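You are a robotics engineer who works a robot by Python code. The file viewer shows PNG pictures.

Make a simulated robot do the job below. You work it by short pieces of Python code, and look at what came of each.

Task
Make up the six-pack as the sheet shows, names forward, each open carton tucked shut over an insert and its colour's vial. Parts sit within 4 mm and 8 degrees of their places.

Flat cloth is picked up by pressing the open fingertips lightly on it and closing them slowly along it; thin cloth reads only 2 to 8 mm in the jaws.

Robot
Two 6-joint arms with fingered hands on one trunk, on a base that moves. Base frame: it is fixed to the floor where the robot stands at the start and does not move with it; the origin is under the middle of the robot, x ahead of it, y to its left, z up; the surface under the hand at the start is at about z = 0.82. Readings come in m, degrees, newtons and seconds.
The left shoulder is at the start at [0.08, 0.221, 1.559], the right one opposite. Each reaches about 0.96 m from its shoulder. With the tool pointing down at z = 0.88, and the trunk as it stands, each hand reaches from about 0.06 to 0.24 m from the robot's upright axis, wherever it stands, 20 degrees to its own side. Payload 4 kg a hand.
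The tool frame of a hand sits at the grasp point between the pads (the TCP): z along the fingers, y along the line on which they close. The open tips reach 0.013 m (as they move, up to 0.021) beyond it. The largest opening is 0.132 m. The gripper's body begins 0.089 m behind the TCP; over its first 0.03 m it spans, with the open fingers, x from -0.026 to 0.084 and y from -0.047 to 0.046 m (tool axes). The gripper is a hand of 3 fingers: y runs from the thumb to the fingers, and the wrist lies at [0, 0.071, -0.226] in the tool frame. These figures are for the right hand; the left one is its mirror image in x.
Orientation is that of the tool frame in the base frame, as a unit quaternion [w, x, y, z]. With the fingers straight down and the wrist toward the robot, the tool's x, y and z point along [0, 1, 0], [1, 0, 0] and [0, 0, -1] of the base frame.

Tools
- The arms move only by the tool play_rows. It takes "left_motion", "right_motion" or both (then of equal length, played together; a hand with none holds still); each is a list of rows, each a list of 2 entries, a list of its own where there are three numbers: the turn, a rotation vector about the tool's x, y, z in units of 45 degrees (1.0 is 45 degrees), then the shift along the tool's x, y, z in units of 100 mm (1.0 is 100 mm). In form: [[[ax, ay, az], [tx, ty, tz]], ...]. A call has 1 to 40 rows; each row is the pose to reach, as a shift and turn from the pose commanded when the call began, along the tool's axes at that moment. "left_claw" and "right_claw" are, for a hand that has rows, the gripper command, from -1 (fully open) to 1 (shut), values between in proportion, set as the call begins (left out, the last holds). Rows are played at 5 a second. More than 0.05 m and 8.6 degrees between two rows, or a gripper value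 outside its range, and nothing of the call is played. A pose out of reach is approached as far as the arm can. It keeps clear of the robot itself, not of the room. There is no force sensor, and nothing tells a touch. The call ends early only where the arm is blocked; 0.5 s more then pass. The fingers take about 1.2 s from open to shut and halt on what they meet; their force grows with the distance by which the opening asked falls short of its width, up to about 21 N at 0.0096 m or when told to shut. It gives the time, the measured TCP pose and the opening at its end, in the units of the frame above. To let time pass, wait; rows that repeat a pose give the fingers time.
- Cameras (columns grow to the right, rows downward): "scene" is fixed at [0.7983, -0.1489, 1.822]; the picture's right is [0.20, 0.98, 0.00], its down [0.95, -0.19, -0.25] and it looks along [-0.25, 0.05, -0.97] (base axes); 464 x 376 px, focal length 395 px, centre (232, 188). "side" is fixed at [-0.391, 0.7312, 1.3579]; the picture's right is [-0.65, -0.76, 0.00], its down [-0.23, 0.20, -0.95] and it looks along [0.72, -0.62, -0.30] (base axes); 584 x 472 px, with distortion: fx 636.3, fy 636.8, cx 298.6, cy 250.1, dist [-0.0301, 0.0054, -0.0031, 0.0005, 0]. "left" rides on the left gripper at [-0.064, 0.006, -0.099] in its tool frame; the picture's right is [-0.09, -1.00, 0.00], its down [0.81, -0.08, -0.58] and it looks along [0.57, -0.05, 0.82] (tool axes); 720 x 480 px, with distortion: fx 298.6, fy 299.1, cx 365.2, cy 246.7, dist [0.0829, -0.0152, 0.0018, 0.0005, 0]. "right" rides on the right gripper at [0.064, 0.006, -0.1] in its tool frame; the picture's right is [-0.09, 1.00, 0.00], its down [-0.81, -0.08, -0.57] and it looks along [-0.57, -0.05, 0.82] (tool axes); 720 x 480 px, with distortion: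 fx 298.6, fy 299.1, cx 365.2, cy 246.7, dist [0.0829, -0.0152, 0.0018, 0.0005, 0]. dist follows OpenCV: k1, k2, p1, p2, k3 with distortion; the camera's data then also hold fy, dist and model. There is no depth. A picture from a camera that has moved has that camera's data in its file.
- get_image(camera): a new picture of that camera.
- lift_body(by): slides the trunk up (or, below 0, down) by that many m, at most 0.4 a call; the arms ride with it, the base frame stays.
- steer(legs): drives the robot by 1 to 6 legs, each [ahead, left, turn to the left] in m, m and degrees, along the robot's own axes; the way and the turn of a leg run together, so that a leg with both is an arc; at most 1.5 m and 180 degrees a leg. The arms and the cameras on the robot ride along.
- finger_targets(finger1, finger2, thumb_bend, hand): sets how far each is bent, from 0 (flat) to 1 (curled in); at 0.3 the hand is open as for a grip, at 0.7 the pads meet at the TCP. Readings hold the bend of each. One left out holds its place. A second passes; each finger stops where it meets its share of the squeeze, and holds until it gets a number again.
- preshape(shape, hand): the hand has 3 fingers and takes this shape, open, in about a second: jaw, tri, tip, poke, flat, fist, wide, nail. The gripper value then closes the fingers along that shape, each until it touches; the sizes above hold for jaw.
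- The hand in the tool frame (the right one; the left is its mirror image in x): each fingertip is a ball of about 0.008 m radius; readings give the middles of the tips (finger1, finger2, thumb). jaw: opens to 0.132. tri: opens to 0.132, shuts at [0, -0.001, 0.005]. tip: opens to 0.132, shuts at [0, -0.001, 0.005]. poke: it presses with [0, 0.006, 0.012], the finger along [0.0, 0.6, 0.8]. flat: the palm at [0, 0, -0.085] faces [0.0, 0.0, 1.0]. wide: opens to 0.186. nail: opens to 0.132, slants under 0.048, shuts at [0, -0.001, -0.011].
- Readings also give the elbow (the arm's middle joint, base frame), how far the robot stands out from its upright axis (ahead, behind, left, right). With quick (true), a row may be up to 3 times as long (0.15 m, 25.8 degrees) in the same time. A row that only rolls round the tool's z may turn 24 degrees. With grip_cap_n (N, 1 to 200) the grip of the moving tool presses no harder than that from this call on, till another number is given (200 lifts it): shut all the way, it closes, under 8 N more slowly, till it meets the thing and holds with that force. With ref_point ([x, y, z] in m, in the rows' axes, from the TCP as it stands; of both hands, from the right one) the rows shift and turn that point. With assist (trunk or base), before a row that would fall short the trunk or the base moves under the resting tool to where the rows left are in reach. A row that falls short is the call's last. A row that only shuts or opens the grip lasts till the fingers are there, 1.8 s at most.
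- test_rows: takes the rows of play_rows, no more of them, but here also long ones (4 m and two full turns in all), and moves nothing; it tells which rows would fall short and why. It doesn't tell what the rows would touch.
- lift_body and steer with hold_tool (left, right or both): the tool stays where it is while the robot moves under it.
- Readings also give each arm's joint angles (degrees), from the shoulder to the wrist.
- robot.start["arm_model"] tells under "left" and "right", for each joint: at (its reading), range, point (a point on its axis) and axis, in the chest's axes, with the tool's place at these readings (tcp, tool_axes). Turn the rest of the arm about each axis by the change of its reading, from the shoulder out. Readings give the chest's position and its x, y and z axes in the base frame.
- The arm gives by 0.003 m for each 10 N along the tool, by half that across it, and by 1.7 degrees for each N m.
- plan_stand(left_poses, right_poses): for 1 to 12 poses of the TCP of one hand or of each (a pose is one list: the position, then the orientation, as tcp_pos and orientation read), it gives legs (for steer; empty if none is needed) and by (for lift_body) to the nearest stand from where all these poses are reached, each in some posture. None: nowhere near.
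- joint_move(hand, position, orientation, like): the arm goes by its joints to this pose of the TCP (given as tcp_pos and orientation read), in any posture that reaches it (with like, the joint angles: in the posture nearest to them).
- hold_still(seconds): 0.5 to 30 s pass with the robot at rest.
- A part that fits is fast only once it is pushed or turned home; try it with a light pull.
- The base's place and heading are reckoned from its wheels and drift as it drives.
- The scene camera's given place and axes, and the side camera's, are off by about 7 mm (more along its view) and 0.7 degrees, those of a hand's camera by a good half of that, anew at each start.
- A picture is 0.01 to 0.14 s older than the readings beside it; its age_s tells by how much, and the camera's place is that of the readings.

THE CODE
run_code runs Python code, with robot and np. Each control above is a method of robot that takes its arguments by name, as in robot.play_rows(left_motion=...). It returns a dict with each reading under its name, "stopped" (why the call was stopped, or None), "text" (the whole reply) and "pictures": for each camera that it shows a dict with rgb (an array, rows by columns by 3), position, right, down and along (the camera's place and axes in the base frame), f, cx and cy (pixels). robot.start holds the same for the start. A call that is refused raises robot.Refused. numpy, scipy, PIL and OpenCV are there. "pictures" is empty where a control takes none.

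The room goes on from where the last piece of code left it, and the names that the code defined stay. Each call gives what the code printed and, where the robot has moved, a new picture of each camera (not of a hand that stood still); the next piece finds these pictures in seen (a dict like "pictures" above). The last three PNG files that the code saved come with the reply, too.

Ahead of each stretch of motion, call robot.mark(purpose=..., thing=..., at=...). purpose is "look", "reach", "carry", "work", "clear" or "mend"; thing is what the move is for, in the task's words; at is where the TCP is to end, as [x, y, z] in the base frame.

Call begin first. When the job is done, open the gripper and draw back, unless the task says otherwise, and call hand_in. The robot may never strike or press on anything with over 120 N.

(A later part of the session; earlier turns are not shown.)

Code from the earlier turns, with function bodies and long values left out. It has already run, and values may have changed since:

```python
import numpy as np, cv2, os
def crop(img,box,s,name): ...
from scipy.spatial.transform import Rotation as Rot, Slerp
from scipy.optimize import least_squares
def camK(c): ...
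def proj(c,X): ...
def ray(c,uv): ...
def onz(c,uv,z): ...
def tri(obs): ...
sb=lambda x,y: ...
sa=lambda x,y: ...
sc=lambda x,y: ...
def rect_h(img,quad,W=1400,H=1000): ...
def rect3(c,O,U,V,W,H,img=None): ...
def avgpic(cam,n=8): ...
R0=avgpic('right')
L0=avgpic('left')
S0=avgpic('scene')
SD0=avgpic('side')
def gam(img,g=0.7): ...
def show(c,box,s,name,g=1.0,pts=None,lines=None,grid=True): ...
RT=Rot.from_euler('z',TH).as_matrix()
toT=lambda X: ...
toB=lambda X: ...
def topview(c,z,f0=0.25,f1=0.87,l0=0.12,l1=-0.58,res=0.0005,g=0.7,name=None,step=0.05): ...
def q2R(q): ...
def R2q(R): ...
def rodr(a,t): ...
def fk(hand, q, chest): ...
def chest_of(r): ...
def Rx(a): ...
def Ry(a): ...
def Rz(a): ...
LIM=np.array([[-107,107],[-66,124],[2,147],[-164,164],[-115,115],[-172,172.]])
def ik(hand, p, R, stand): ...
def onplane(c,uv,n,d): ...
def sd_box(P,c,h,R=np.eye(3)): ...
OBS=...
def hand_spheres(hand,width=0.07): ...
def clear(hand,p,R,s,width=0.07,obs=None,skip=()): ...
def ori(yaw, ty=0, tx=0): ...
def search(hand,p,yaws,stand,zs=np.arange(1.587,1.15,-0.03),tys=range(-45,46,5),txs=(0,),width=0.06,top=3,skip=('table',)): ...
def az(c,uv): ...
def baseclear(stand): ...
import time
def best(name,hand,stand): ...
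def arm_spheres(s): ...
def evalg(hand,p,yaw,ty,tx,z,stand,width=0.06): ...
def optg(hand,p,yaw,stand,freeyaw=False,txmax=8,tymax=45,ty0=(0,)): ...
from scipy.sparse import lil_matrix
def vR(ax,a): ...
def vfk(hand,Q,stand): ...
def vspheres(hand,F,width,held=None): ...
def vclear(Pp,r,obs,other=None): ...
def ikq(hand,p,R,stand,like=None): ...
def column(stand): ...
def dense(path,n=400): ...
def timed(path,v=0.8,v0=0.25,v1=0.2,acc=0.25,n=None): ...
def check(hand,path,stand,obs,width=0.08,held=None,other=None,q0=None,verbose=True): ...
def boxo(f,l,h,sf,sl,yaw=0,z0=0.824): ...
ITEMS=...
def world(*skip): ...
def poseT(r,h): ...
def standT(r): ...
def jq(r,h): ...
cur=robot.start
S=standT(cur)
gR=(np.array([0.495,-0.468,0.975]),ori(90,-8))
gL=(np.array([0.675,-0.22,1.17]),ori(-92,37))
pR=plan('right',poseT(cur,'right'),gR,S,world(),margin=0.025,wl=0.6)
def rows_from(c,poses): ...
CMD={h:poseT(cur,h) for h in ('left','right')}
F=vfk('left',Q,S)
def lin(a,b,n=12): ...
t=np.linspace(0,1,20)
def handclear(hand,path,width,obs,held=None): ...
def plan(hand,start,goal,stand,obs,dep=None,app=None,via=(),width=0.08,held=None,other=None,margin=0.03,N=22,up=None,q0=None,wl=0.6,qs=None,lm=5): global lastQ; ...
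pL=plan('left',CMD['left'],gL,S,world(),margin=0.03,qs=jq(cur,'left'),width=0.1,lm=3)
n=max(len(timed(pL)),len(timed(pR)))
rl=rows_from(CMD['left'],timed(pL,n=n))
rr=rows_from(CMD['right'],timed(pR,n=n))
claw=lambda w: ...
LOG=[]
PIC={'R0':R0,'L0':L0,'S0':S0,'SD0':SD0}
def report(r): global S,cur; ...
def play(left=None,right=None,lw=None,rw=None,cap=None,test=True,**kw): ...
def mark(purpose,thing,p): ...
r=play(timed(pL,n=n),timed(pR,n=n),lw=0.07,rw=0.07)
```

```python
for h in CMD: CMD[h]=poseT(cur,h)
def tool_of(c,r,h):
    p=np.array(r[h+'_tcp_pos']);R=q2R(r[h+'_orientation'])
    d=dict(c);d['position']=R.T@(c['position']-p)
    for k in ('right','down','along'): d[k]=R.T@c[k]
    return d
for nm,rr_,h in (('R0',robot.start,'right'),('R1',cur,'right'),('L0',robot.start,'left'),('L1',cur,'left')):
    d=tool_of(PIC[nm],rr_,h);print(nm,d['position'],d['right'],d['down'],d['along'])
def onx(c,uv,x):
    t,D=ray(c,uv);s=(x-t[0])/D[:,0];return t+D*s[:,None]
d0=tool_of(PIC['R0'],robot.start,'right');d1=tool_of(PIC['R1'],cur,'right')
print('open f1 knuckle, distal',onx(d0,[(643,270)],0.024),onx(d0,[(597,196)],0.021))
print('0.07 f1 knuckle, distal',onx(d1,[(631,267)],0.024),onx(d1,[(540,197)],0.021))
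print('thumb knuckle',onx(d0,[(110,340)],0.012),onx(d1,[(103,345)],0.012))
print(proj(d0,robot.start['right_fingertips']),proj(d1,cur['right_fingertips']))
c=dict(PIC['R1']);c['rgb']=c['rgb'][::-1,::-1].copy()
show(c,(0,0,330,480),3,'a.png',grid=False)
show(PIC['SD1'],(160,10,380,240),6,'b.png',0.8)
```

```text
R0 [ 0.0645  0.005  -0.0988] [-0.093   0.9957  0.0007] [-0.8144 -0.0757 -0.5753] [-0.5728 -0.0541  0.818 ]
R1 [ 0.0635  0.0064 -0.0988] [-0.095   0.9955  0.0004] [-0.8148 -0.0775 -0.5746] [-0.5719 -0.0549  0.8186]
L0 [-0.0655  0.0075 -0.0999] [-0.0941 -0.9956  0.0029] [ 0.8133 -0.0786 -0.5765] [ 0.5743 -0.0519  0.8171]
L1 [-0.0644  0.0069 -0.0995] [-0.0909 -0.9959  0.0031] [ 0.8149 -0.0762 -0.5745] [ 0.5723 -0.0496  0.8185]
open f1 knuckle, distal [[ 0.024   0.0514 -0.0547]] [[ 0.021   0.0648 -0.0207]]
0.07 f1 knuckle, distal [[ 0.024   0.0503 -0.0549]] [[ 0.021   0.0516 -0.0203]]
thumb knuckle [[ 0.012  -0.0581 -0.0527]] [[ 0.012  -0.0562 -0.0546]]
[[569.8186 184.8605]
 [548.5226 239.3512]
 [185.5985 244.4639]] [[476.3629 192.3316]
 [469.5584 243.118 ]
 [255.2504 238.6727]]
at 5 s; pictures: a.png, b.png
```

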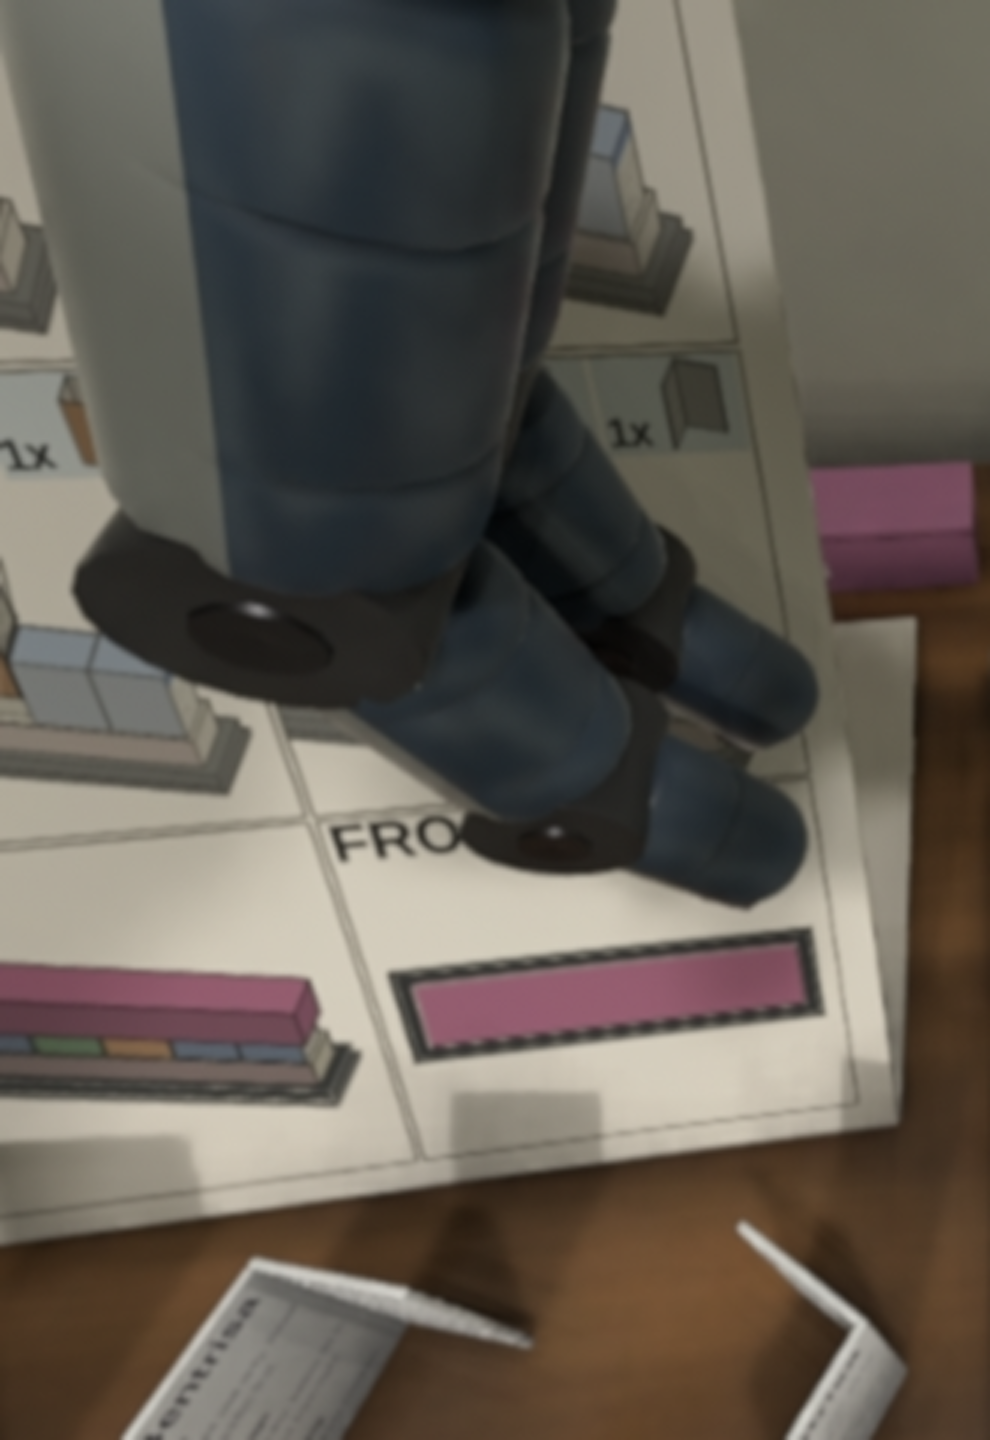

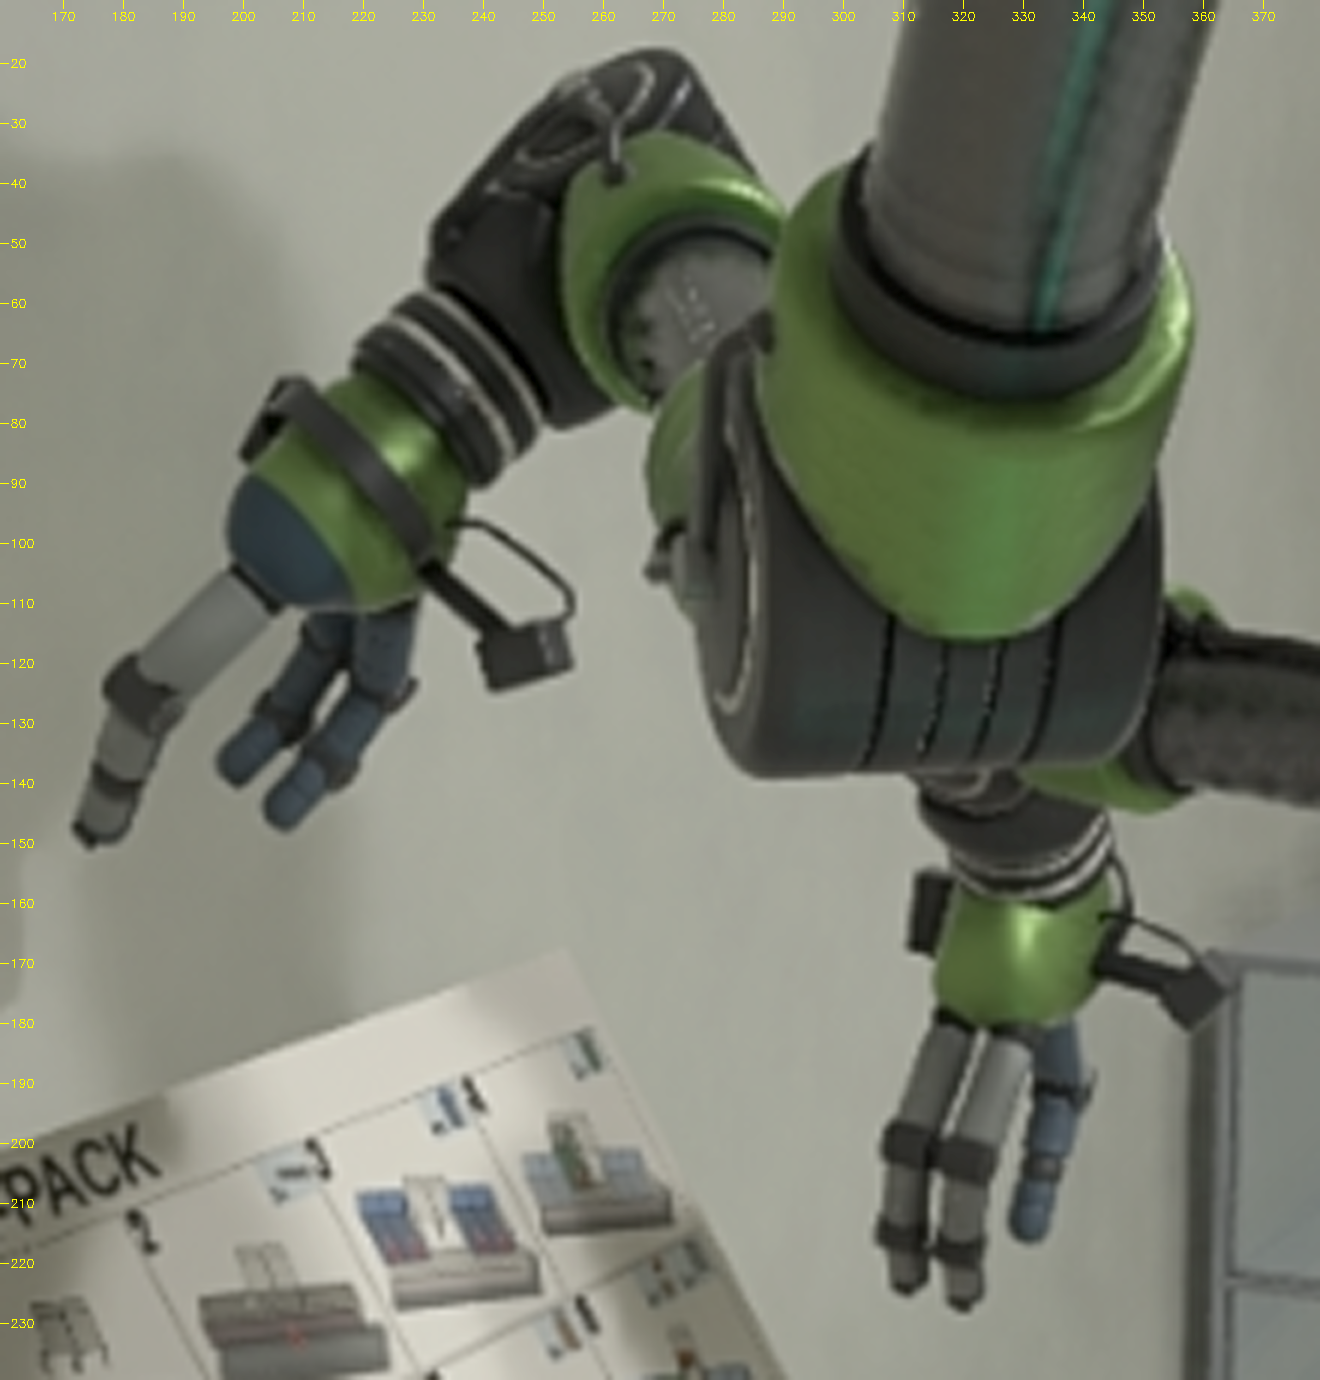

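```python
def hand_spheres(hand,width=0.07):
    sx=1 if hand=='right' else -1
    S_=[([0,0.071,-0.226],0.041),([0,0.048,-0.198],0.041),([0,0.026,-0.172],0.037),([0,0.008,-0.145],0.038),([0,0,-0.118],0.04),([0,-0.022,-0.105],0.028),([-sx*0.03,0.02,-0.125],0.02),
       ([sx*0.068,0.006,-0.106],0.019),([sx*0.045,0.006,-0.112],0.012),([sx*0.062,0.012,-0.135],0.012)]
    w=width/2+0.008
    kn=np.interp(w,[0.008,0.043,0.074],[0.044,0.052,0.054]);dj=np.interp(w,[0.008,0.043,0.074],[0.028,0.052,0.065]);dz=np.interp(w,[0.008,0.043,0.074],[-0.013,-0.02,-0.021])
    for x,s in ((0.012,1),(-0.012,1),(0,-1)):
        k=np.array([x,s*kn,-0.053]);d=np.array([x,s*dj,dz]);tip=np.array([x,s*w,0.005])
        S_+=[(np.array([x,s*0.036,-0.075]),0.012),(k,0.014),((k+d)/2,0.011),(d,0.011),(tip,0.008)]
    return np.array([s[0] for s in S_],float),np.array([s[1] for s in S_])
mark('reach','tray',CMD['right'][0])
r=robot.steer(legs=[[0,-0.09,0],[0.158,-0.101,0]],hold_tool='both');LOG.append(r);report(r);print(r['text'])
PIC['R2']=avgpic('right');PIC['L2']=avgpic('left');PIC['S2']=avgpic('scene');PIC['SD2']=avgpic('side')
```

```text
t 12.0 stopped None stand [  0.0668  -0.2351 -23.8      1.5601]
  left [ 0.6702 -0.2174  1.1719] err mm [-1.2  0.3 -0.1] deg [-0.03  0.01 -0.25] w 0.069 q [ -11.5    4.5  120.5  -56.8 -108.8  -70.6]
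  right [ 0.491  -0.4646  0.9776] err mm [-2.7  1.2 -0.7] deg [-0.07  0.14 -0.25] w 0.0697 q [-34.7   5.4  93.  -41.1 -97.3 -81.8]
time: 12.0
left_tcp_pos: [0.7008, 0.0728, 1.1719]
left_orientation: [-0.061, 0.931, 0.177, 0.312]
left_width: 0.069
left_shape: jaw
left_bend: [0.49, 0.49, 0.49]
left_fingertips: [[-0.012, 0.0422, 0.0048], [0.0122, 0.0434, 0.0047], [-0.0002, -0.0441, 0.0039]]
left_joint angles: [-11.5, 4.5, 0.0, 120.5, -56.8, -108.8, -70.6]
left_elbow: [0.2983, 0.0175, 1.1862]
right_tcp_pos: [0.6371, -0.2258, 0.9776]
right_orientation: [0.069, -0.203, 0.977, 0.014]
right_width: 0.0697
right_shape: jaw
right_bend: [0.49, 0.49, 0.49]
right_fingertips: [[0.0118, 0.0429, 0.0047], [-0.0116, 0.0431, 0.0054], [0.0003, -0.0445, 0.0034]]
right_joint angles: [-34.7, 5.4, 0.0, 93.0, -41.1, -97.3, -81.8]
right_elbow: [0.2932, -0.3687, 1.1914]
trunk travel left (down, up): [-0.812, 0.028]
robot x, y, heading: [0.1563, -0.1879, 0.1]
stands out: [0.584, 0.29, 0.327, 0.32]
chest position: [0.1579, -0.1899, 1.5601]
chest axes: [[1.0, -0.0025, -0.002], [0.0025, 1.0, -0.0004], [0.002, 0.0004, 1.0]]
at 12 s; pictures: scene, side
```

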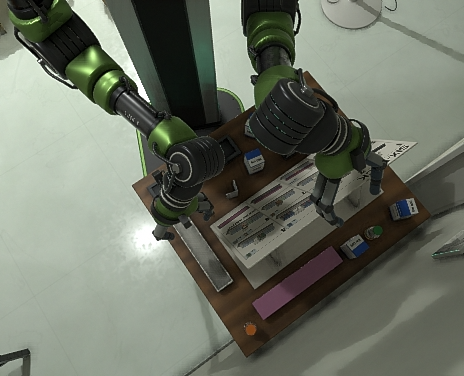

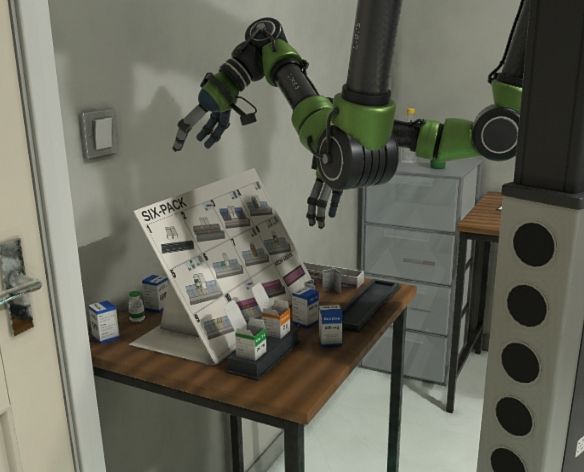

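```python
for h in CMD: CMD[h]=poseT(cur,h)
RD={'R0':robot.start,'L0':robot.start,'S0':robot.start,'SD0':robot.start}
for k in ('R1','L1','S1','SD1'): RD[k]=LOG[0]
for k in ('R2','L2','S2','SD2'): RD[k]=LOG[1]
show(PIC['R2'],(280,0,560,190),5,'a.png',0.8)
show(PIC['R2'],(280,190,500,380),6,'b.png',0.8)
show(PIC['S2'],(300,120,440,270),9,'c.png',0.7)
a=PIC['R1']['rgb'];b=PIC['R2']['rgb']
for (x,y) in [(422,108),(346,265),(472,70),(370,345),(636,58),(588,155)]:
    T=cv2.matchTemplate(b[y-25:y+26,x-25:x+26],a[y-12:y+13,x-12:x+13],cv2.TM_CCOEFF_NORMED);print((x,y),np.array(cv2.minMaxLoc(T)[3])-13,proj(PIC['R2'],onz(PIC['R1'],(x,y),0.85))-[x,y])
```

```text
(422, 108) [-2  3] [[-0.8783  7.2633]]
(346, 265) [-1  2] [[0.267  3.7132]]
(472, 70) [-4  5] [[-1.6662  8.3654]]
(370, 345) [-1  1] [[0.2933 2.5823]]
(636, 58) [-6  6] [[-3.4598  8.5426]]
(588, 155) [-4  4] [[-2.0338  5.9865]]
at 12 s; pictures: a.png, b.png, c.png
```

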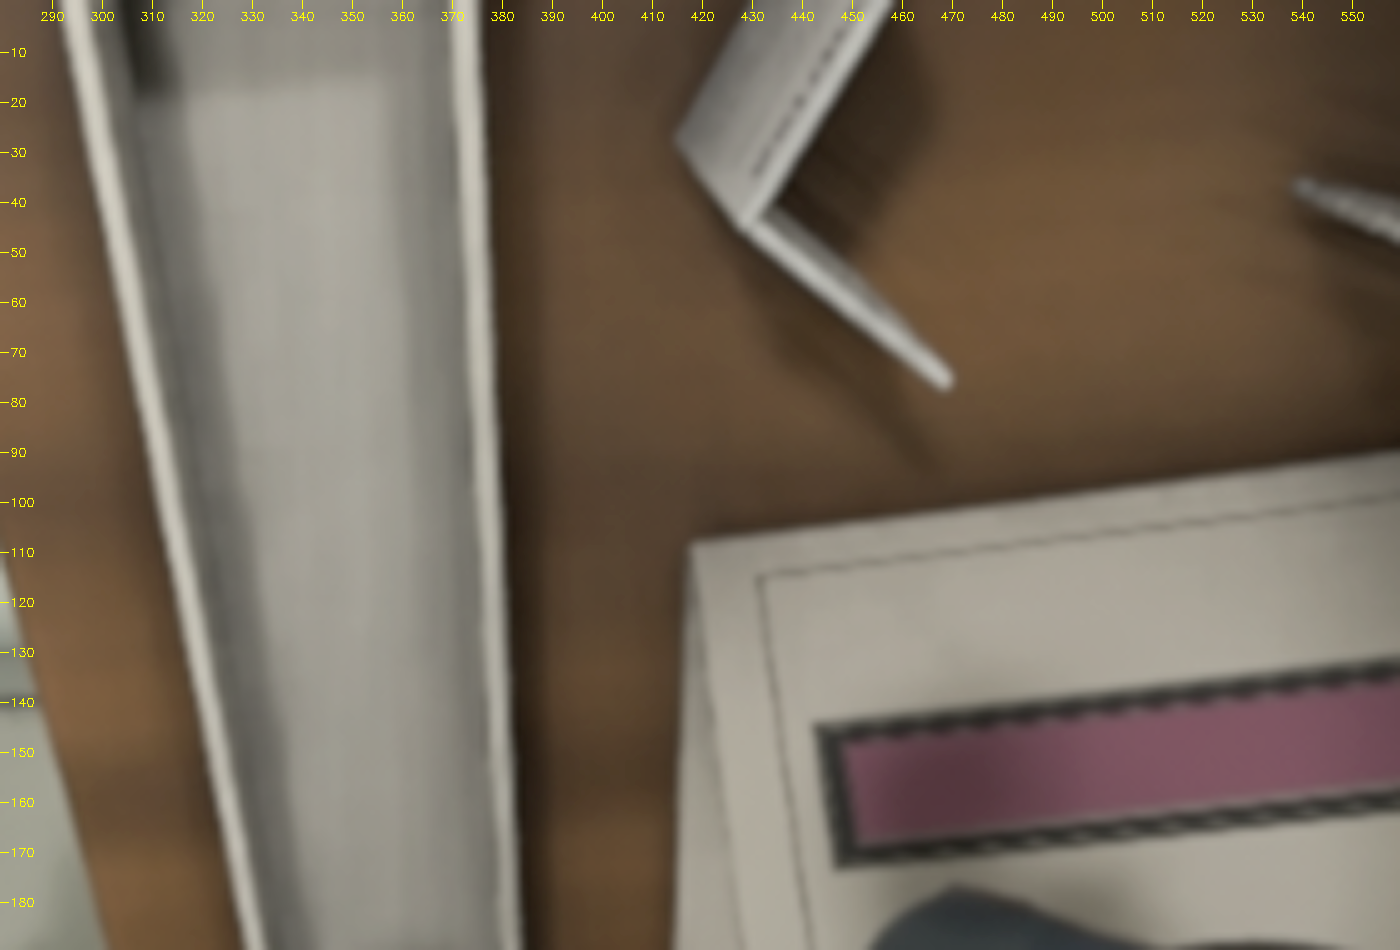

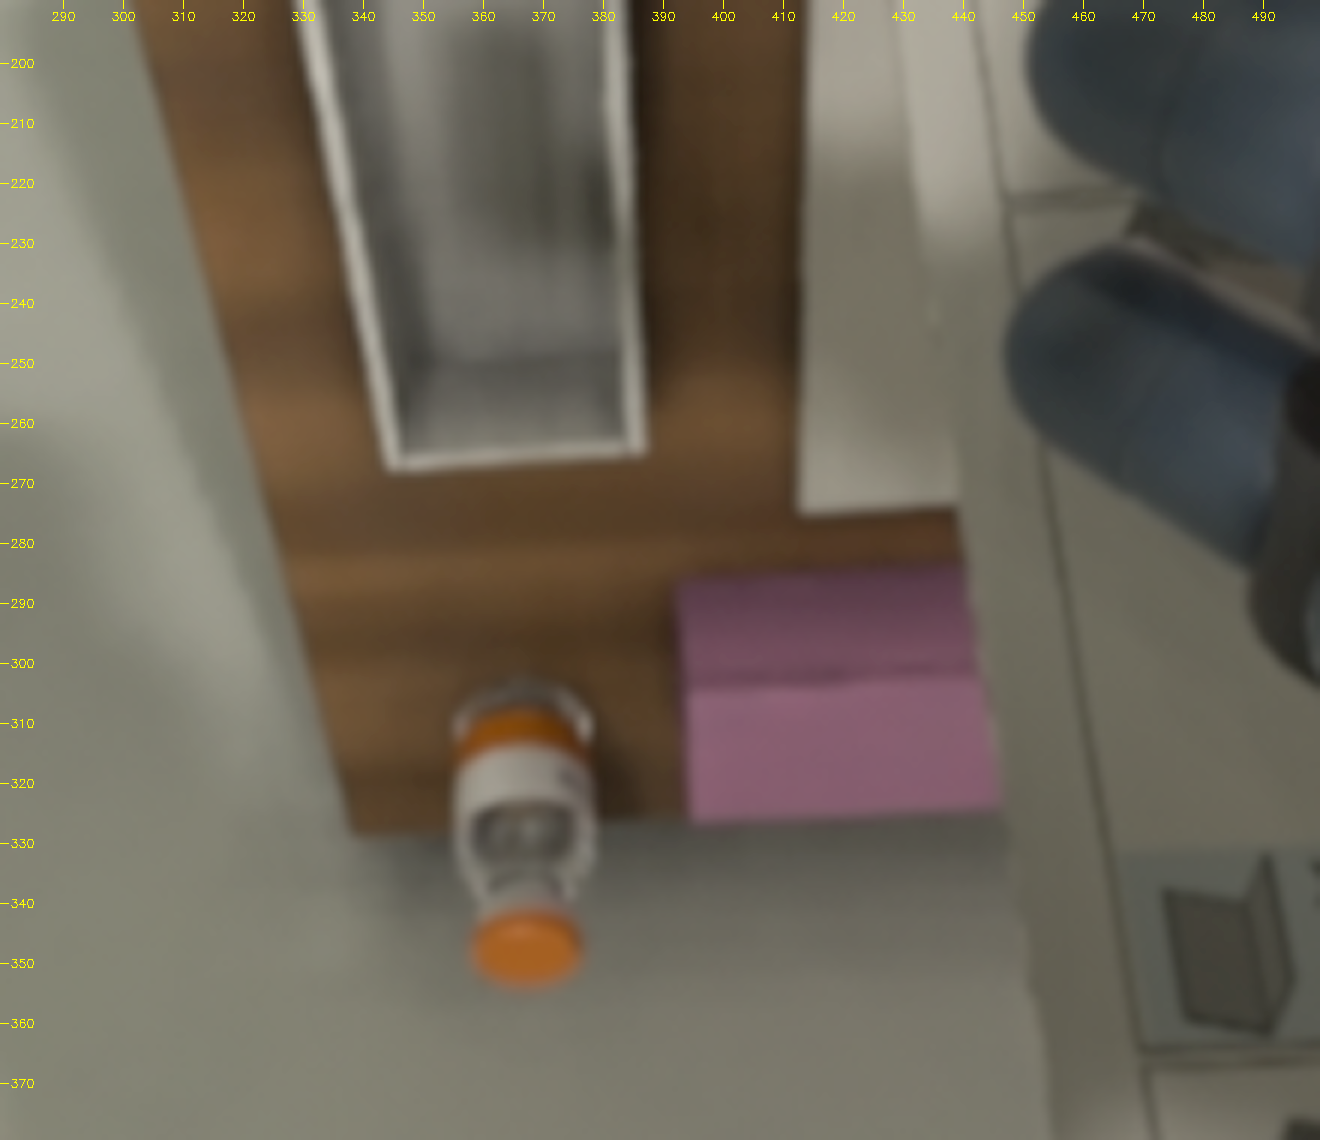

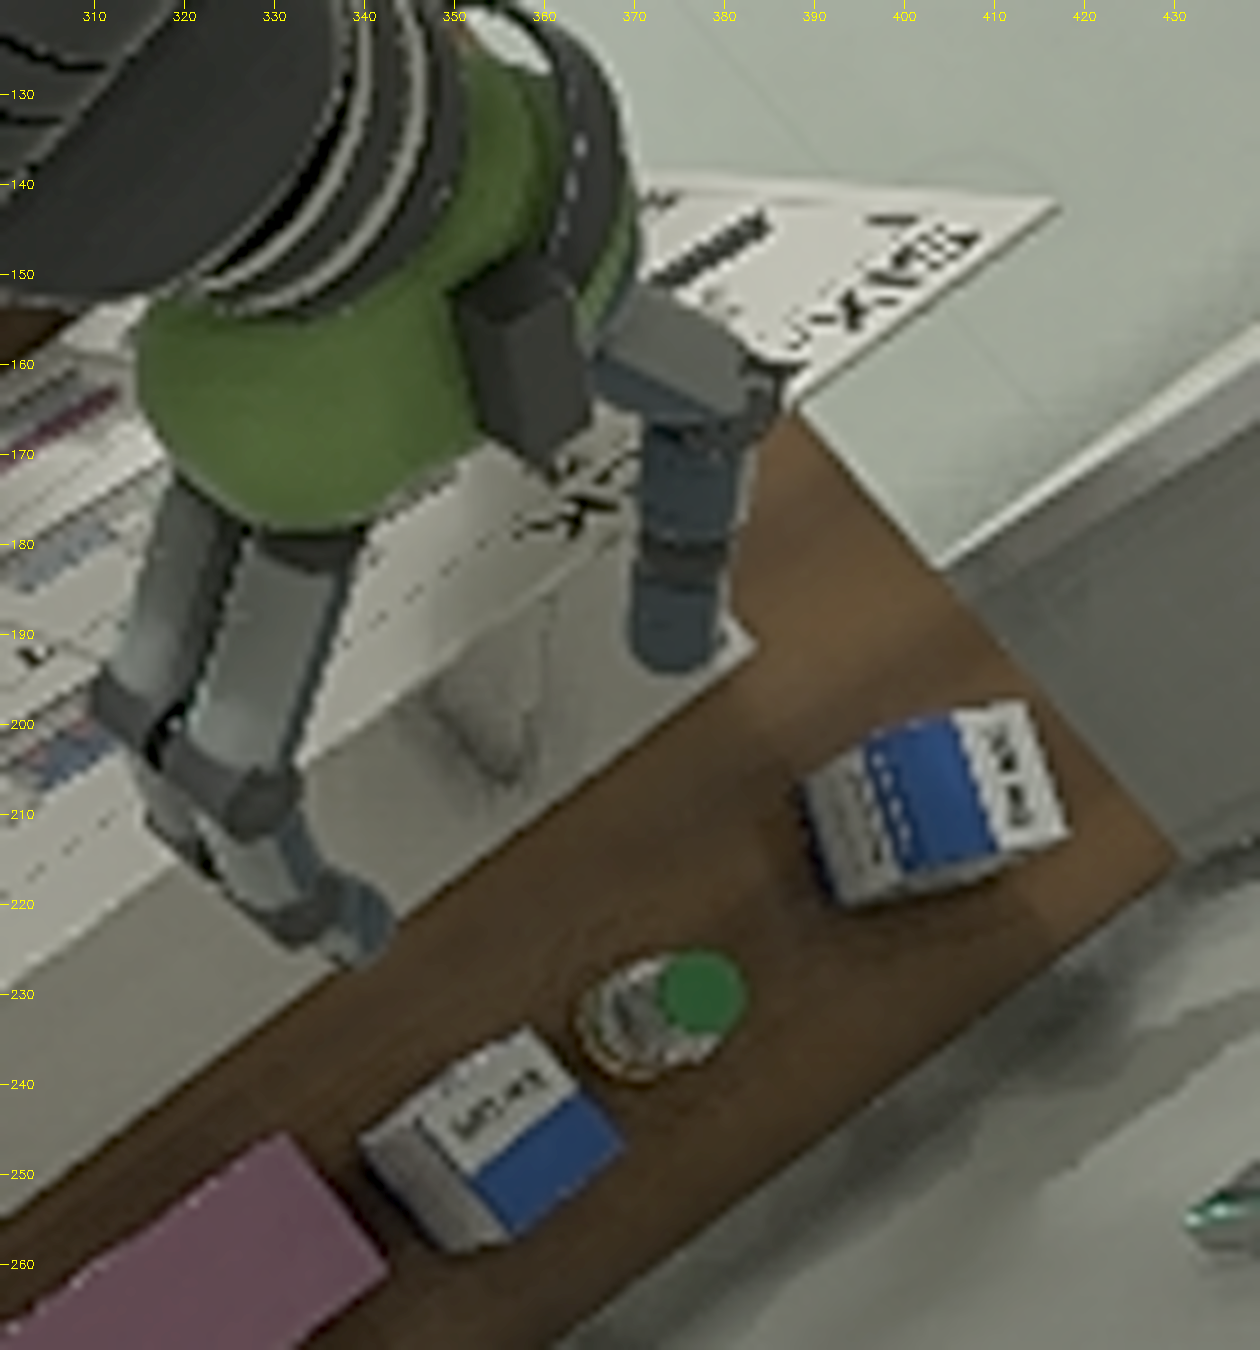

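```python
class Track(dict):
    used=None
    def __getitem__(s,k):
        if Track.used is not None: Track.used.add(k)
        return dict.__getitem__(s,k)
PAR=Track();PRI={};BLK={}
def addpar(k,v,sig): PAR[k]=np.array(v,float);PRI[k]=(np.array(v,float),np.broadcast_to(np.array(sig,float),np.shape(v)).copy())
def rv(v):
    n=np.sqrt(v[0]*v[0]+v[1]*v[1]+v[2]*v[2])
    return np.eye(3) if n<1e-12 else rodr(v,np.radians(n))
for k in ('scene','side'): addpar('c_'+k,np.zeros(6),[.006,.006,.012,.6,.6,.6])
for k in ('left','right'): addpar('c_'+k,np.zeros(6),[.003,.003,.004,.4,.4,.4])
addpar('odo0',np.zeros(3),[.004,.004,.3])
KIND={};ODO={}
def regpic(nm,c,r,kind,odo=None):
    PIC[nm]=c;RD[nm]=r;KIND[nm]=kind;ODO[nm]=odo
    if kind in('left','right'): addpar('n_'+nm,np.zeros(6),[.0005]*3+[.1]*3)
for nm in list(PIC): regpic(nm,PIC[nm],RD[nm],{'R':'right','L':'left','S':'scene','SD':'side'}[nm[:-1]],'odo0' if nm[-1] in '01' else None)
def odoT(nm):
    if ODO[nm] is None: return np.eye(3),np.zeros(3)
    o=PAR[ODO[nm]];R=Rz(o[2]);c0=np.array([0.5,-0.25,0]);return R,c0-R@c0+np.array([o[0],o[1],0])
_base={}
def cam(nm):
    c=PIC[nm];k=KIND[nm]
    if nm not in _base:
        u,_,v=np.linalg.svd(np.stack([c['right'],c['down'],c['along']]));_base[nm]=((u@v)@RT,toT(c['position']))
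    R,t=_base[nm];d=PAR['c_'+k]
    if k in('left','right'): d=d+PAR['n_'+nm]
    t=t+d[:3]@R;R=rv(d[3:])@R
    if k in('left','right') and ODO[nm]:
        Ro,to=odoT(nm);t=Ro@t+to;R=R@Ro.T
    o=dict(c);o['position']=t;o['right'],o['down'],o['along']=R;return o
def toolpose(nm,h):
    p,R=poseT(RD[nm],h);Ro,to=odoT(nm);return Ro@p+to,Ro@R
def obs_pt(nm,fn,uv,sig=0.6,key=None):
    if isinstance(fn,str):
        name=fn
        if name not in PAR: addpar(name,[0.5,-0.25,0.86],1.0)
        key=key or (nm,name);fn=lambda:PAR[name]
    uv=np.array(uv,float)
    BLK[key or (nm,len(BLK))]=lambda:(proj(cam(nm),fn())[0]-uv)/sig
def solve(free=None,it=8,keys=None,quiet=False,rob=2.0):
    deps={}
    for k,b in BLK.items():
        if keys is not None and not keys(k): continue
        Track.used=set();b();d=[n for n in Track.used if free is None or n in free];Track.used=None
        if d: deps[k]=d
    names=sorted({n for d in deps.values() for n in d});ix={};n=0
    for k in names: ix[k]=slice(n,n+PAR[k].size);n+=PAR[k].size
    for _ in range(it):
        H=np.zeros((n,n));g=np.zeros(n);cost=0
        for k in names:
            m,s=PRI[k];i=np.arange(n)[ix[k]];H[i,i]+=1/s**2;g[i]+=(PAR[k]-m)/s**2
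        for k,d in deps.items():
            b=BLK[k];r0=b();cols=[];J=[]
            for nm in d:
                v=PAR[nm]
                for j in range(v.size):
                    if PRI[nm][1][j]<1e-7: continue
                    v[j]+=1e-5;J.append((b()-r0)/1e-5);v[j]-=1e-5;cols.append(ix[nm].start+j)
            J=np.array(J).T;w=1/(1+(r0/rob)**2) if _>0 or it==1 else 1/np.sqrt(1+(r0/rob)**2)
            H[np.ix_(cols,cols)]+=J.T@(J*w[:,None]);g[cols]+=J.T@(w*r0);cost+=(w*r0**2).sum()
        dx=-np.linalg.solve(H,g)
        for k in names: PAR[k][:]+=dx[ix[k]]
        if np.abs(dx*np.sqrt(np.diag(H))).max()<0.03: break
    C=np.sqrt(np.diag(np.linalg.inv(H)));global SIG;SIG={k:C[ix[k]] for k in names}
    if not quiet:
        bad=[(k,BLK[k]().round(1) if BLK[k]().size<4 else round(float(np.sqrt((BLK[k]()**2).mean())),1)) for k in deps if np.sqrt((BLK[k]()**2).mean())>2]
        print('cost %.0f'%cost,'blocks',len(deps),'bad',bad)
def pp(*ks):
    for k in ks: print(k,PAR[k],'+-',SIG.get(k))
addpar('zt',[0.824],0.01)
addpar('d_carton',[0.037,0.038,0.073],0.003);addpar('d_tray',[0.043,0.24,0.038],0.005);addpar('d_jig',[0.06,0.255,0.018],0.006);addpar('d_lid',[0.046,0.24,0.03],0.006);addpar('d_table',[0.515,0.583,0],[.01,.01,1e-8])
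OBJ={}
def addobj(n,dim,f,l,yaw,dz=0,free=False):
    OBJ[n]=dim;addpar('o_'+n,[f,l,dz,yaw,0,0],[.02,.02,.02 if free else 1e-8,10,3 if free else 1e-8,3 if free else 1e-8])
def opose(n):
    o=PAR['o_'+n];return np.array([o[0],o[1],PAR['zt'][0]+o[2]]),Rz(o[3])@Rx(o[4])@Ry(o[5])
def corner(n,a,b,c,inset=0):
    p,R=opose(n);d=PAR[OBJ[n]];return p+R@np.array([a*(d[0]/2-inset),b*(d[1]/2-inset),c*d[2]])
CN=lambda n,a,b,c,i=0:(lambda:corner(n,a,b,c,i))
for a in [('A','d_carton',.435,-.233,-13),('B','d_carton',.358,-.176,-58.5),('C','d_carton',.742,-.168,180),('D','d_carton',.744,-.011,67),('tray','d_tray',.525,-.468,-90),('jig','d_jig',.355,-.366,0),('lid','d_lid',.742,-.322,0),('table','d_table',.555,-.229,0)]: addobj(*a)
def O(n,c,**kw):
    for nm,uv in kw.items(): obs_pt(nm,CN(n,*c) if c else n,uv,0.7,key=(nm,n,c))
s2=lambda x,y:(300+(x+.5)/9-.5,120+(y+.5)/9-.5); s3=lambda x,y:(150+(x+.5)/8-.5,230+(y+.5)/8-.5)
O('table',(-1,1,0),S0=sb(748,42),SD0=sa(948,1052),L0=sc(1136,662))
O('table',(-1,-1,0),S0=sb(47,500),SD0=(416.3,285.8),R0=(251.5,299))
O('table',(1,-1,0),S0=s3(773,1022),R2=(337.8,329));O('table',(1,1,0),S2=s2(1180,856))
O('A',(-1,1,1),S0=(257.5,147.5),SD0=(306,294.5),L0=sc(985,212));O('A',(-1,-1,1),S0=(244,153.3),SD0=(318.3,290.2),L0=sc(1025,68));O('A',(1,1,1),S0=(264.7,160),SD0=(292,291.7),L0=sc(862,226));O('A',(1,-1,1),S0=(250.8,166.7),L0=sc(886,88))
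O('A',(1,1,0),SD0=(292.5,323.5),L0=sc(786,210));O('A',(-1,1,0),SD0=(307,327.8));O('A',(1,-1,0),S0=(250,174.3),L0=sc(808,92))
O('B',(-1,1,1),S0=(264.2,116.8),L0=sc(1148,332));O('B',(-1,-1,1),S0=(250,112),L0=sc(1279,238));O('B',(1,1,1),S0=(258.5,129.5),SD0=(319,305),L0=sc(1096,258));O('B',(1,-1,1),S0=(244.3,124.5),SD0=(339.3,304.3),L0=sc(1229,157))
O('B',(-1,1,0),SD0=(320.7,346.7));O('B',(-1,-1,0),SD0=(341,346));O('B',(1,1,0),S0=(257,139.3),L0=sc(993,238));O('B',(1,-1,0),S0=(244,133.8))
O('C',(-1,-1,1),L0=(305,216.3),SD0=(141.7,280.5),S2=s2(626,1143));O('C',(1,-1,1),L0=(330,208),SD0=(156,283.3),S2=s2(527,1025));O('C',(-1,1,1),L0=(292,191.5),SD0=(152.5,274.5),S2=s2(513,1237));O('C',(1,1,1),L0=(317.3,182.5),S2=s2(418,1117));O('C',(1,-1,0),SD0=(158.3,312));O('C',(1,1,0),L0=(323.2,165.5),S2=s2(357,1139))
O('D',(1,-1,1),L0=(338.3,291.3),SD0=(88.4,305.2),S2=s2(1071,832));O('D',(1,1,1),L0=(361.5,292.7),SD0=(96.6,311.7),S2=s2(1024,700));O('D',(-1,1,1),SD0=(115.6,307));O('D',(-1,-1,1),SD0=(106.3,300.2));O('D',(1,1,0),SD0=(100,343.5));O('D',(-1,1,0),SD0=(118.5,338.3),L0=(363.3,251));O('D',(-1,-1,0),L0=(342.5,249.6))
O('gvtop',None,L0=(329.7,235),SD0=(134.3,292.8),S2=s2(702,993));O('ovtop',None,S0=s3(808,798),R2=(367.2,348.3))
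O('tray',(-1,-1,1),R0=(297.7,202),SD0=(356.2,276));O('tray',(1,-1,1),R0=(331.5,248.5),SD0=(363.4,270));O('tray',(1,1,1),R0=(718,66.5),S0=s3(543,499),R2=(343.8,268.3));O('tray',(-1,1,1),S0=s3(667,406),R2=(387.5,265.5));O('tray',(-1,-1,0),SD0=(356.3,287.8))
O('jig',(-1,-1,1),R0=(252.5,275.5),SD0=(398.5,282.3));O('jig',(1,-1,1),R0=(311,248),SD0=(373.5,279));O('jig',(-1,1,1),S0=sb(428,298),SD0=(358.5,326));O('jig',(1,1,1),S0=(241,151.5))
O('lid',(-1,-1,1),S0=s3(815,585),R2=(394,304.8));O('lid',(1,-1,1),S0=s3(909,722),R2=(394.8,326.7));O('lid',(-1,-1,0),R2=(392,285.7));O('lid',(-1,1,1),S2=s2(283,1131),L0=(325.5,155));O('lid',(1,1,1),S2=s2(390,1270),L0=(295.3,165));O('lid',(-1,1,0),L0=(328,149))
O('shTL',None,SD0=sa(254,245),L0=(438,394),S2=s2(1060,203));O('shTR',None,SD0=sa(740,72),S0=s3(790,305));O('shBR',None,R0=(396.8,81.5),S0=sb(360,663),R2=(417.5,108));O('shBL',None,SD0=sa(580,858),L0=sc(716,680),S0=sb(866,305))
O('ftBR',None,S0=s3(838,478),R2=(412.3,275.7));O('ftBL',None,S2=s2(757,650),SD0=(128.5,344.5))
O('m1',None,R0=(395.7,63.8),R2=(431.3,114.8));O('m2',None,R0=(419.5,42),R2=(442.3,144.5));O('m3',None,R0=(452.5,25.3),R2=(446.5,173.6))
O('i2fold',None,R0=(328.5,148.5),SD0=(333,267.3),R2=(427.3,45.3));O('i2b',None,R0=(330,84.5),SD0=(322,269.3),R2=(469.5,76.7));O('i2a',None,R0=(271.5,139),SD0=(340.7,271.5))
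for k,v in dict(gvtop=(.743,-.104,.887),ovtop=(.757,-.474,.887),shTL=(.645,0,1.09),shTR=(.645,-.41,1.09),shBR=(.5,-.41,.826),shBL=(.5,0,.826),ftBR=(.69,-.41,.826),ftBL=(.69,0,.826),m1=(.505,-.4,.84),m2=(.52,-.4,.86),m3=(.53,-.4,.88),i2fold=(.45,-.42,.887),i2b=(.466,-.4,.887),i2a=(.425,-.405,.887)).items(): addpar(k,v,0.1)
def tipf(nm,h,i): return lambda:(lambda p,R:p+R@np.array(RD[nm][h+'_fingertips'][i]))(*toolpose(nm,h))
s4=lambda x,y:(160+(x+.5)/6-.5,10+(y+.5)/6-.5);s5=lambda x,y:(140+(x+.5)/3.2-.5,(y+.5)/3.2-.5)
for nm,h,i,uv in [('SD1','left',2,s4(103,822)),('SD1','left',1,s4(240,763)),('SD1','left',0,s4(286,807)),('SD1','right',2,s4(1028,1222)),('SD1','right',0,s4(964,1285)),('SD1','right',1,s4(909,1269)),
   ('SD0','left',2,s5(322,503)),('SD0','left',1,s5(172,477)),('SD0','left',0,s5(204,471)),('SD0','right',2,s5(702,782)),('SD0','right',0,s5(541,740)),('SD0','right',1,s5(566,733)),('S2','left',2,s2(672,632))]:
    obs_pt(nm,tipf(nm,h,i),uv,1.0,key=(nm,h,i))
t0=time.time();solve(it=15);print(time.time()-t0)
pp(*[k for k in PAR if not k.startswith('m')])
```

```text
cost 73 blocks 140 bad [(('SD0', 'A', (-1, 1, 1)), array([1.1, 3.4])), (('L0', 'A', (1, -1, 1)), array([4.7, 0.6])), (('L0', 'B', (1, 1, 0)), array([-3.4, -0.4]))]
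4.924787521362305
c_scene [-0.0045  0.0024 -0.0034 -0.2902  0.2395 -0.8403] +- [0.0031 0.0035 0.0026 0.2118 0.1923 0.2021]
c_side [-0.0005  0.0001 -0.0045  0.5371  0.0429 -0.4441] +- [0.0043 0.0034 0.0039 0.1366 0.1752 0.1055]
c_left [-0.0046  0.0039 -0.0058 -0.0645  0.4136  0.1902] +- [0.0018 0.0018 0.0013 0.2037 0.2148 0.2038]
c_right [ 0.0015 -0.0008  0.0001 -0.2499 -0.3453 -0.1618] +- [0.0014 0.0013 0.0013 0.2179 0.2186 0.225 ]
odo0 [-0.0001  0.0006 -0.1781] +- [0.0015 0.0022 0.1888]
n_R0 [ 0.     -0.0001 -0.0002 -0.0057 -0.0098 -0.0232] +- [0.0005 0.0005 0.0005 0.0958 0.0974 0.0965]
n_L0 [-0.0001  0.0001 -0.0001 -0.004   0.0259  0.0119] +- [0.0005 0.0005 0.0005 0.0977 0.0978 0.0977]
n_R1 [0. 0. 0. 0. 0. 0.] +- None
n_L1 [0. 0. 0. 0. 0. 0.] +- None
n_R2 [-0.      0.0001  0.0002 -0.0099 -0.0117  0.0131] +- [0.0005 0.0005 0.0005 0.094  0.0972 0.0972]
n_L2 [0. 0. 0. 0. 0. 0.] +- None
zt [0.8197] +- [0.0012]
d_carton [0.0377 0.0383 0.0669] +- [0.0004 0.0003 0.0006]
d_tray [0.0451 0.2387 0.0296] +- [0.0006 0.0014 0.001 ]
d_jig [0.0626 0.2564 0.0117] +- [0.0009 0.0017 0.001 ]
d_lid [0.0459 0.2389 0.0301] +- [0.0009 0.0012 0.0011]
d_table [0.5173 0.5867 0.    ] +- [0.002  0.0021 0.    ]
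o_A [  0.4317  -0.2314   0.     -12.3679   0.       0.    ] +- [0.0014 0.0014 0.     0.62   0.     0.    ]
o_B [  0.3532  -0.1721   0.     -59.2498   0.       0.    ] +- [0.0015 0.0016 0.     0.6069 0.     0.    ]
o_C [  0.7513  -0.1674   0.     181.0568   0.       0.    ] +- [0.0016 0.0017 0.     0.8084 0.     0.    ]
o_D [ 0.7529 -0.0074  0.     66.3319  0.      0.    ] +- [0.0018 0.0019 0.     1.0371 0.     0.    ]
o_tray [  0.5224  -0.4728   0.     -90.6296   0.       0.    ] +- [0.0014 0.0014 0.     0.2771 0.     0.    ]
o_jig [ 0.35   -0.3662  0.     -0.9556  0.      0.    ] +- [0.0015 0.0016 0.     0.3324 0.     0.    ]
o_lid [ 0.7368 -0.3277  0.     -1.2948  0.      0.    ] +- [0.0016 0.0016 0.     0.3264 0.     0.    ]
o_table [ 0.5472 -0.2335  0.     -0.7727  0.      0.    ] +- [0.0015 0.0016 0.     0.1989 0.     0.    ]
gvtop [ 0.7523 -0.1019  0.8779] +- [0.0019 0.002  0.0016]
ovtop [ 0.7537 -0.4837  0.8794] +- [0.0023 0.0018 0.0018]
shTL [0.6479 0.0004 1.0846] +- [0.0018 0.0021 0.0012]
shTR [ 0.6465 -0.4195  1.0853] +- [0.0018 0.0019 0.0018]
shBR [ 0.4966 -0.4204  0.8253] +- [0.0012 0.0013 0.0022]
shBL [0.4979 0.0008 0.8248] +- [0.0018 0.002  0.0016]
ftBR [ 0.6899 -0.4217  0.8245] +- [0.0023 0.0017 0.0023]
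ftBL [ 0.6912 -0.0011  0.821 ] +- [0.0022 0.0024 0.0019]
i2fold [ 0.4491 -0.4235  0.8736] +- [0.0012 0.0013 0.0015]
i2b [ 0.4665 -0.3988  0.8732] +- [0.0012 0.0013 0.0015]
i2a [ 0.4246 -0.4048  0.8725] +- [0.0014 0.0014 0.0018]
at 12 s; pictures: none, as the robot has not moved
```

```python
def wire(n):
    c=lambda a,b,z:corner(n,a,b,z);L=[]
    for z in (0,1): L.append([c(-1,-1,z),c(-1,1,z),c(1,1,z),c(1,-1,z),c(-1,-1,z)])
    L+=[[c(a,b,0),c(a,b,1)] for a in (-1,1) for b in (-1,1)];return L
def obox(n):
    p,R=opose(n);d=PAR[OBJ[n]];return (p+R@np.array([0,0,d[2]/2]),d/2,R)
def setsheet():
    top=(PAR['shTL']+PAR['shTR'])/2;bot=(PAR['shBL']+PAR['shBR'])/2;d=top-bot
    R=Rz(-0.5)@Ry(np.degrees(np.arctan2(d[0],d[2])))
    OBS['sheet']=((top+bot)/2+R@np.array([0.002,0,0]),np.array([0.0025,0.2105,np.linalg.norm(d)/2+0.001]),R)
    OBS['table']=(np.array([0.547,-0.2335,0.80]),np.array([0.259,0.293,0.0197]),Rz(-0.8))
setsheet()
def upd():
    for n in OBJ:
        if n!='table': ITEMS[n]=obox(n)
upd()
ITEMS['gv']=boxo(0.7523,-0.102,0.06,0.029,0.029,z0=0.82);ITEMS['ov']=boxo(0.7537,-0.4837,0.06,0.029,0.029,z0=0.82)
ITEMS['i2']=boxo(0.446,-0.411,0.054,0.042,0.026,z0=0.82);ITEMS['i1']=boxo(0.462,-0.328,0.054,0.036,0.036,z0=0.82)
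for f0,ty in [(0.492,0),(0.497,-10),(0.5,-15),(0.505,-25)]:
    g=(np.array([f0,-0.4728,0.847]),ori(89.4,ty));pl=(np.array([0.35,-0.3662-(0.5224-f0),0.85]),ori(179.05,ty))
    print(f0,ty,handclear('right',lin(CMD['right'],g),0.062,world('tray')),ikq('right',*g,S).round(0),ikq('right',*pl,S).round(0),ikq('right',pl[0]+[0,0,0.07],pl[1],S).round(0))
show(cam('R2'),(200,0,720,400),2.8,'a.png',0.8,lines=wire('tray')+wire('lid'))
show(cam('L2'),(400,230,580,410),6,'b.png')
```

```text
0.492 0 {'sheet': (0.0018, 79, 18), 'table': (0.0143, 79, 14), 'i2': (0.0023, 74, 13)} [-33.  14.  60. -39. -83. -73.] [ -42.  -19.   96.  -19.  -40. -150.] [ -42.  -22.  109.  -16.  -51. -155.]
0.497 -10 {'sheet': (0.0014, 79, 18), 'table': (0.0123, 79, 14), 'i2': (0.003, 79, 12)} [-33.   8.  67. -42. -78. -66.] [ -34.  -20.   96.    1.  -35. -166.] [ -34.  -23.  110.    1.  -46. -166.]
0.5 -15 {'sheet': (0.0008, 79, 18), 'table': (0.0114, 79, 14), 'i2': (0.0025, 79, 12)} [-34.   5.  69. -44. -75. -62.] [ -30.  -20.   95.   12.  -34. -175.] [ -30.  -23.  109.   10.  -45. -172.]
0.505 -25 {'sheet': (0.0003, 79, 18), 'table': (0.0097, 79, 14), 'i2': (0.0014, 79, 12)} [-35.   1.  72. -48. -68. -52.] [-22. -20.  92.  35. -36. 166.] [-22. -23. 107.  28. -45. 175.]
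at 12 s; pictures: a.png, b.png
```

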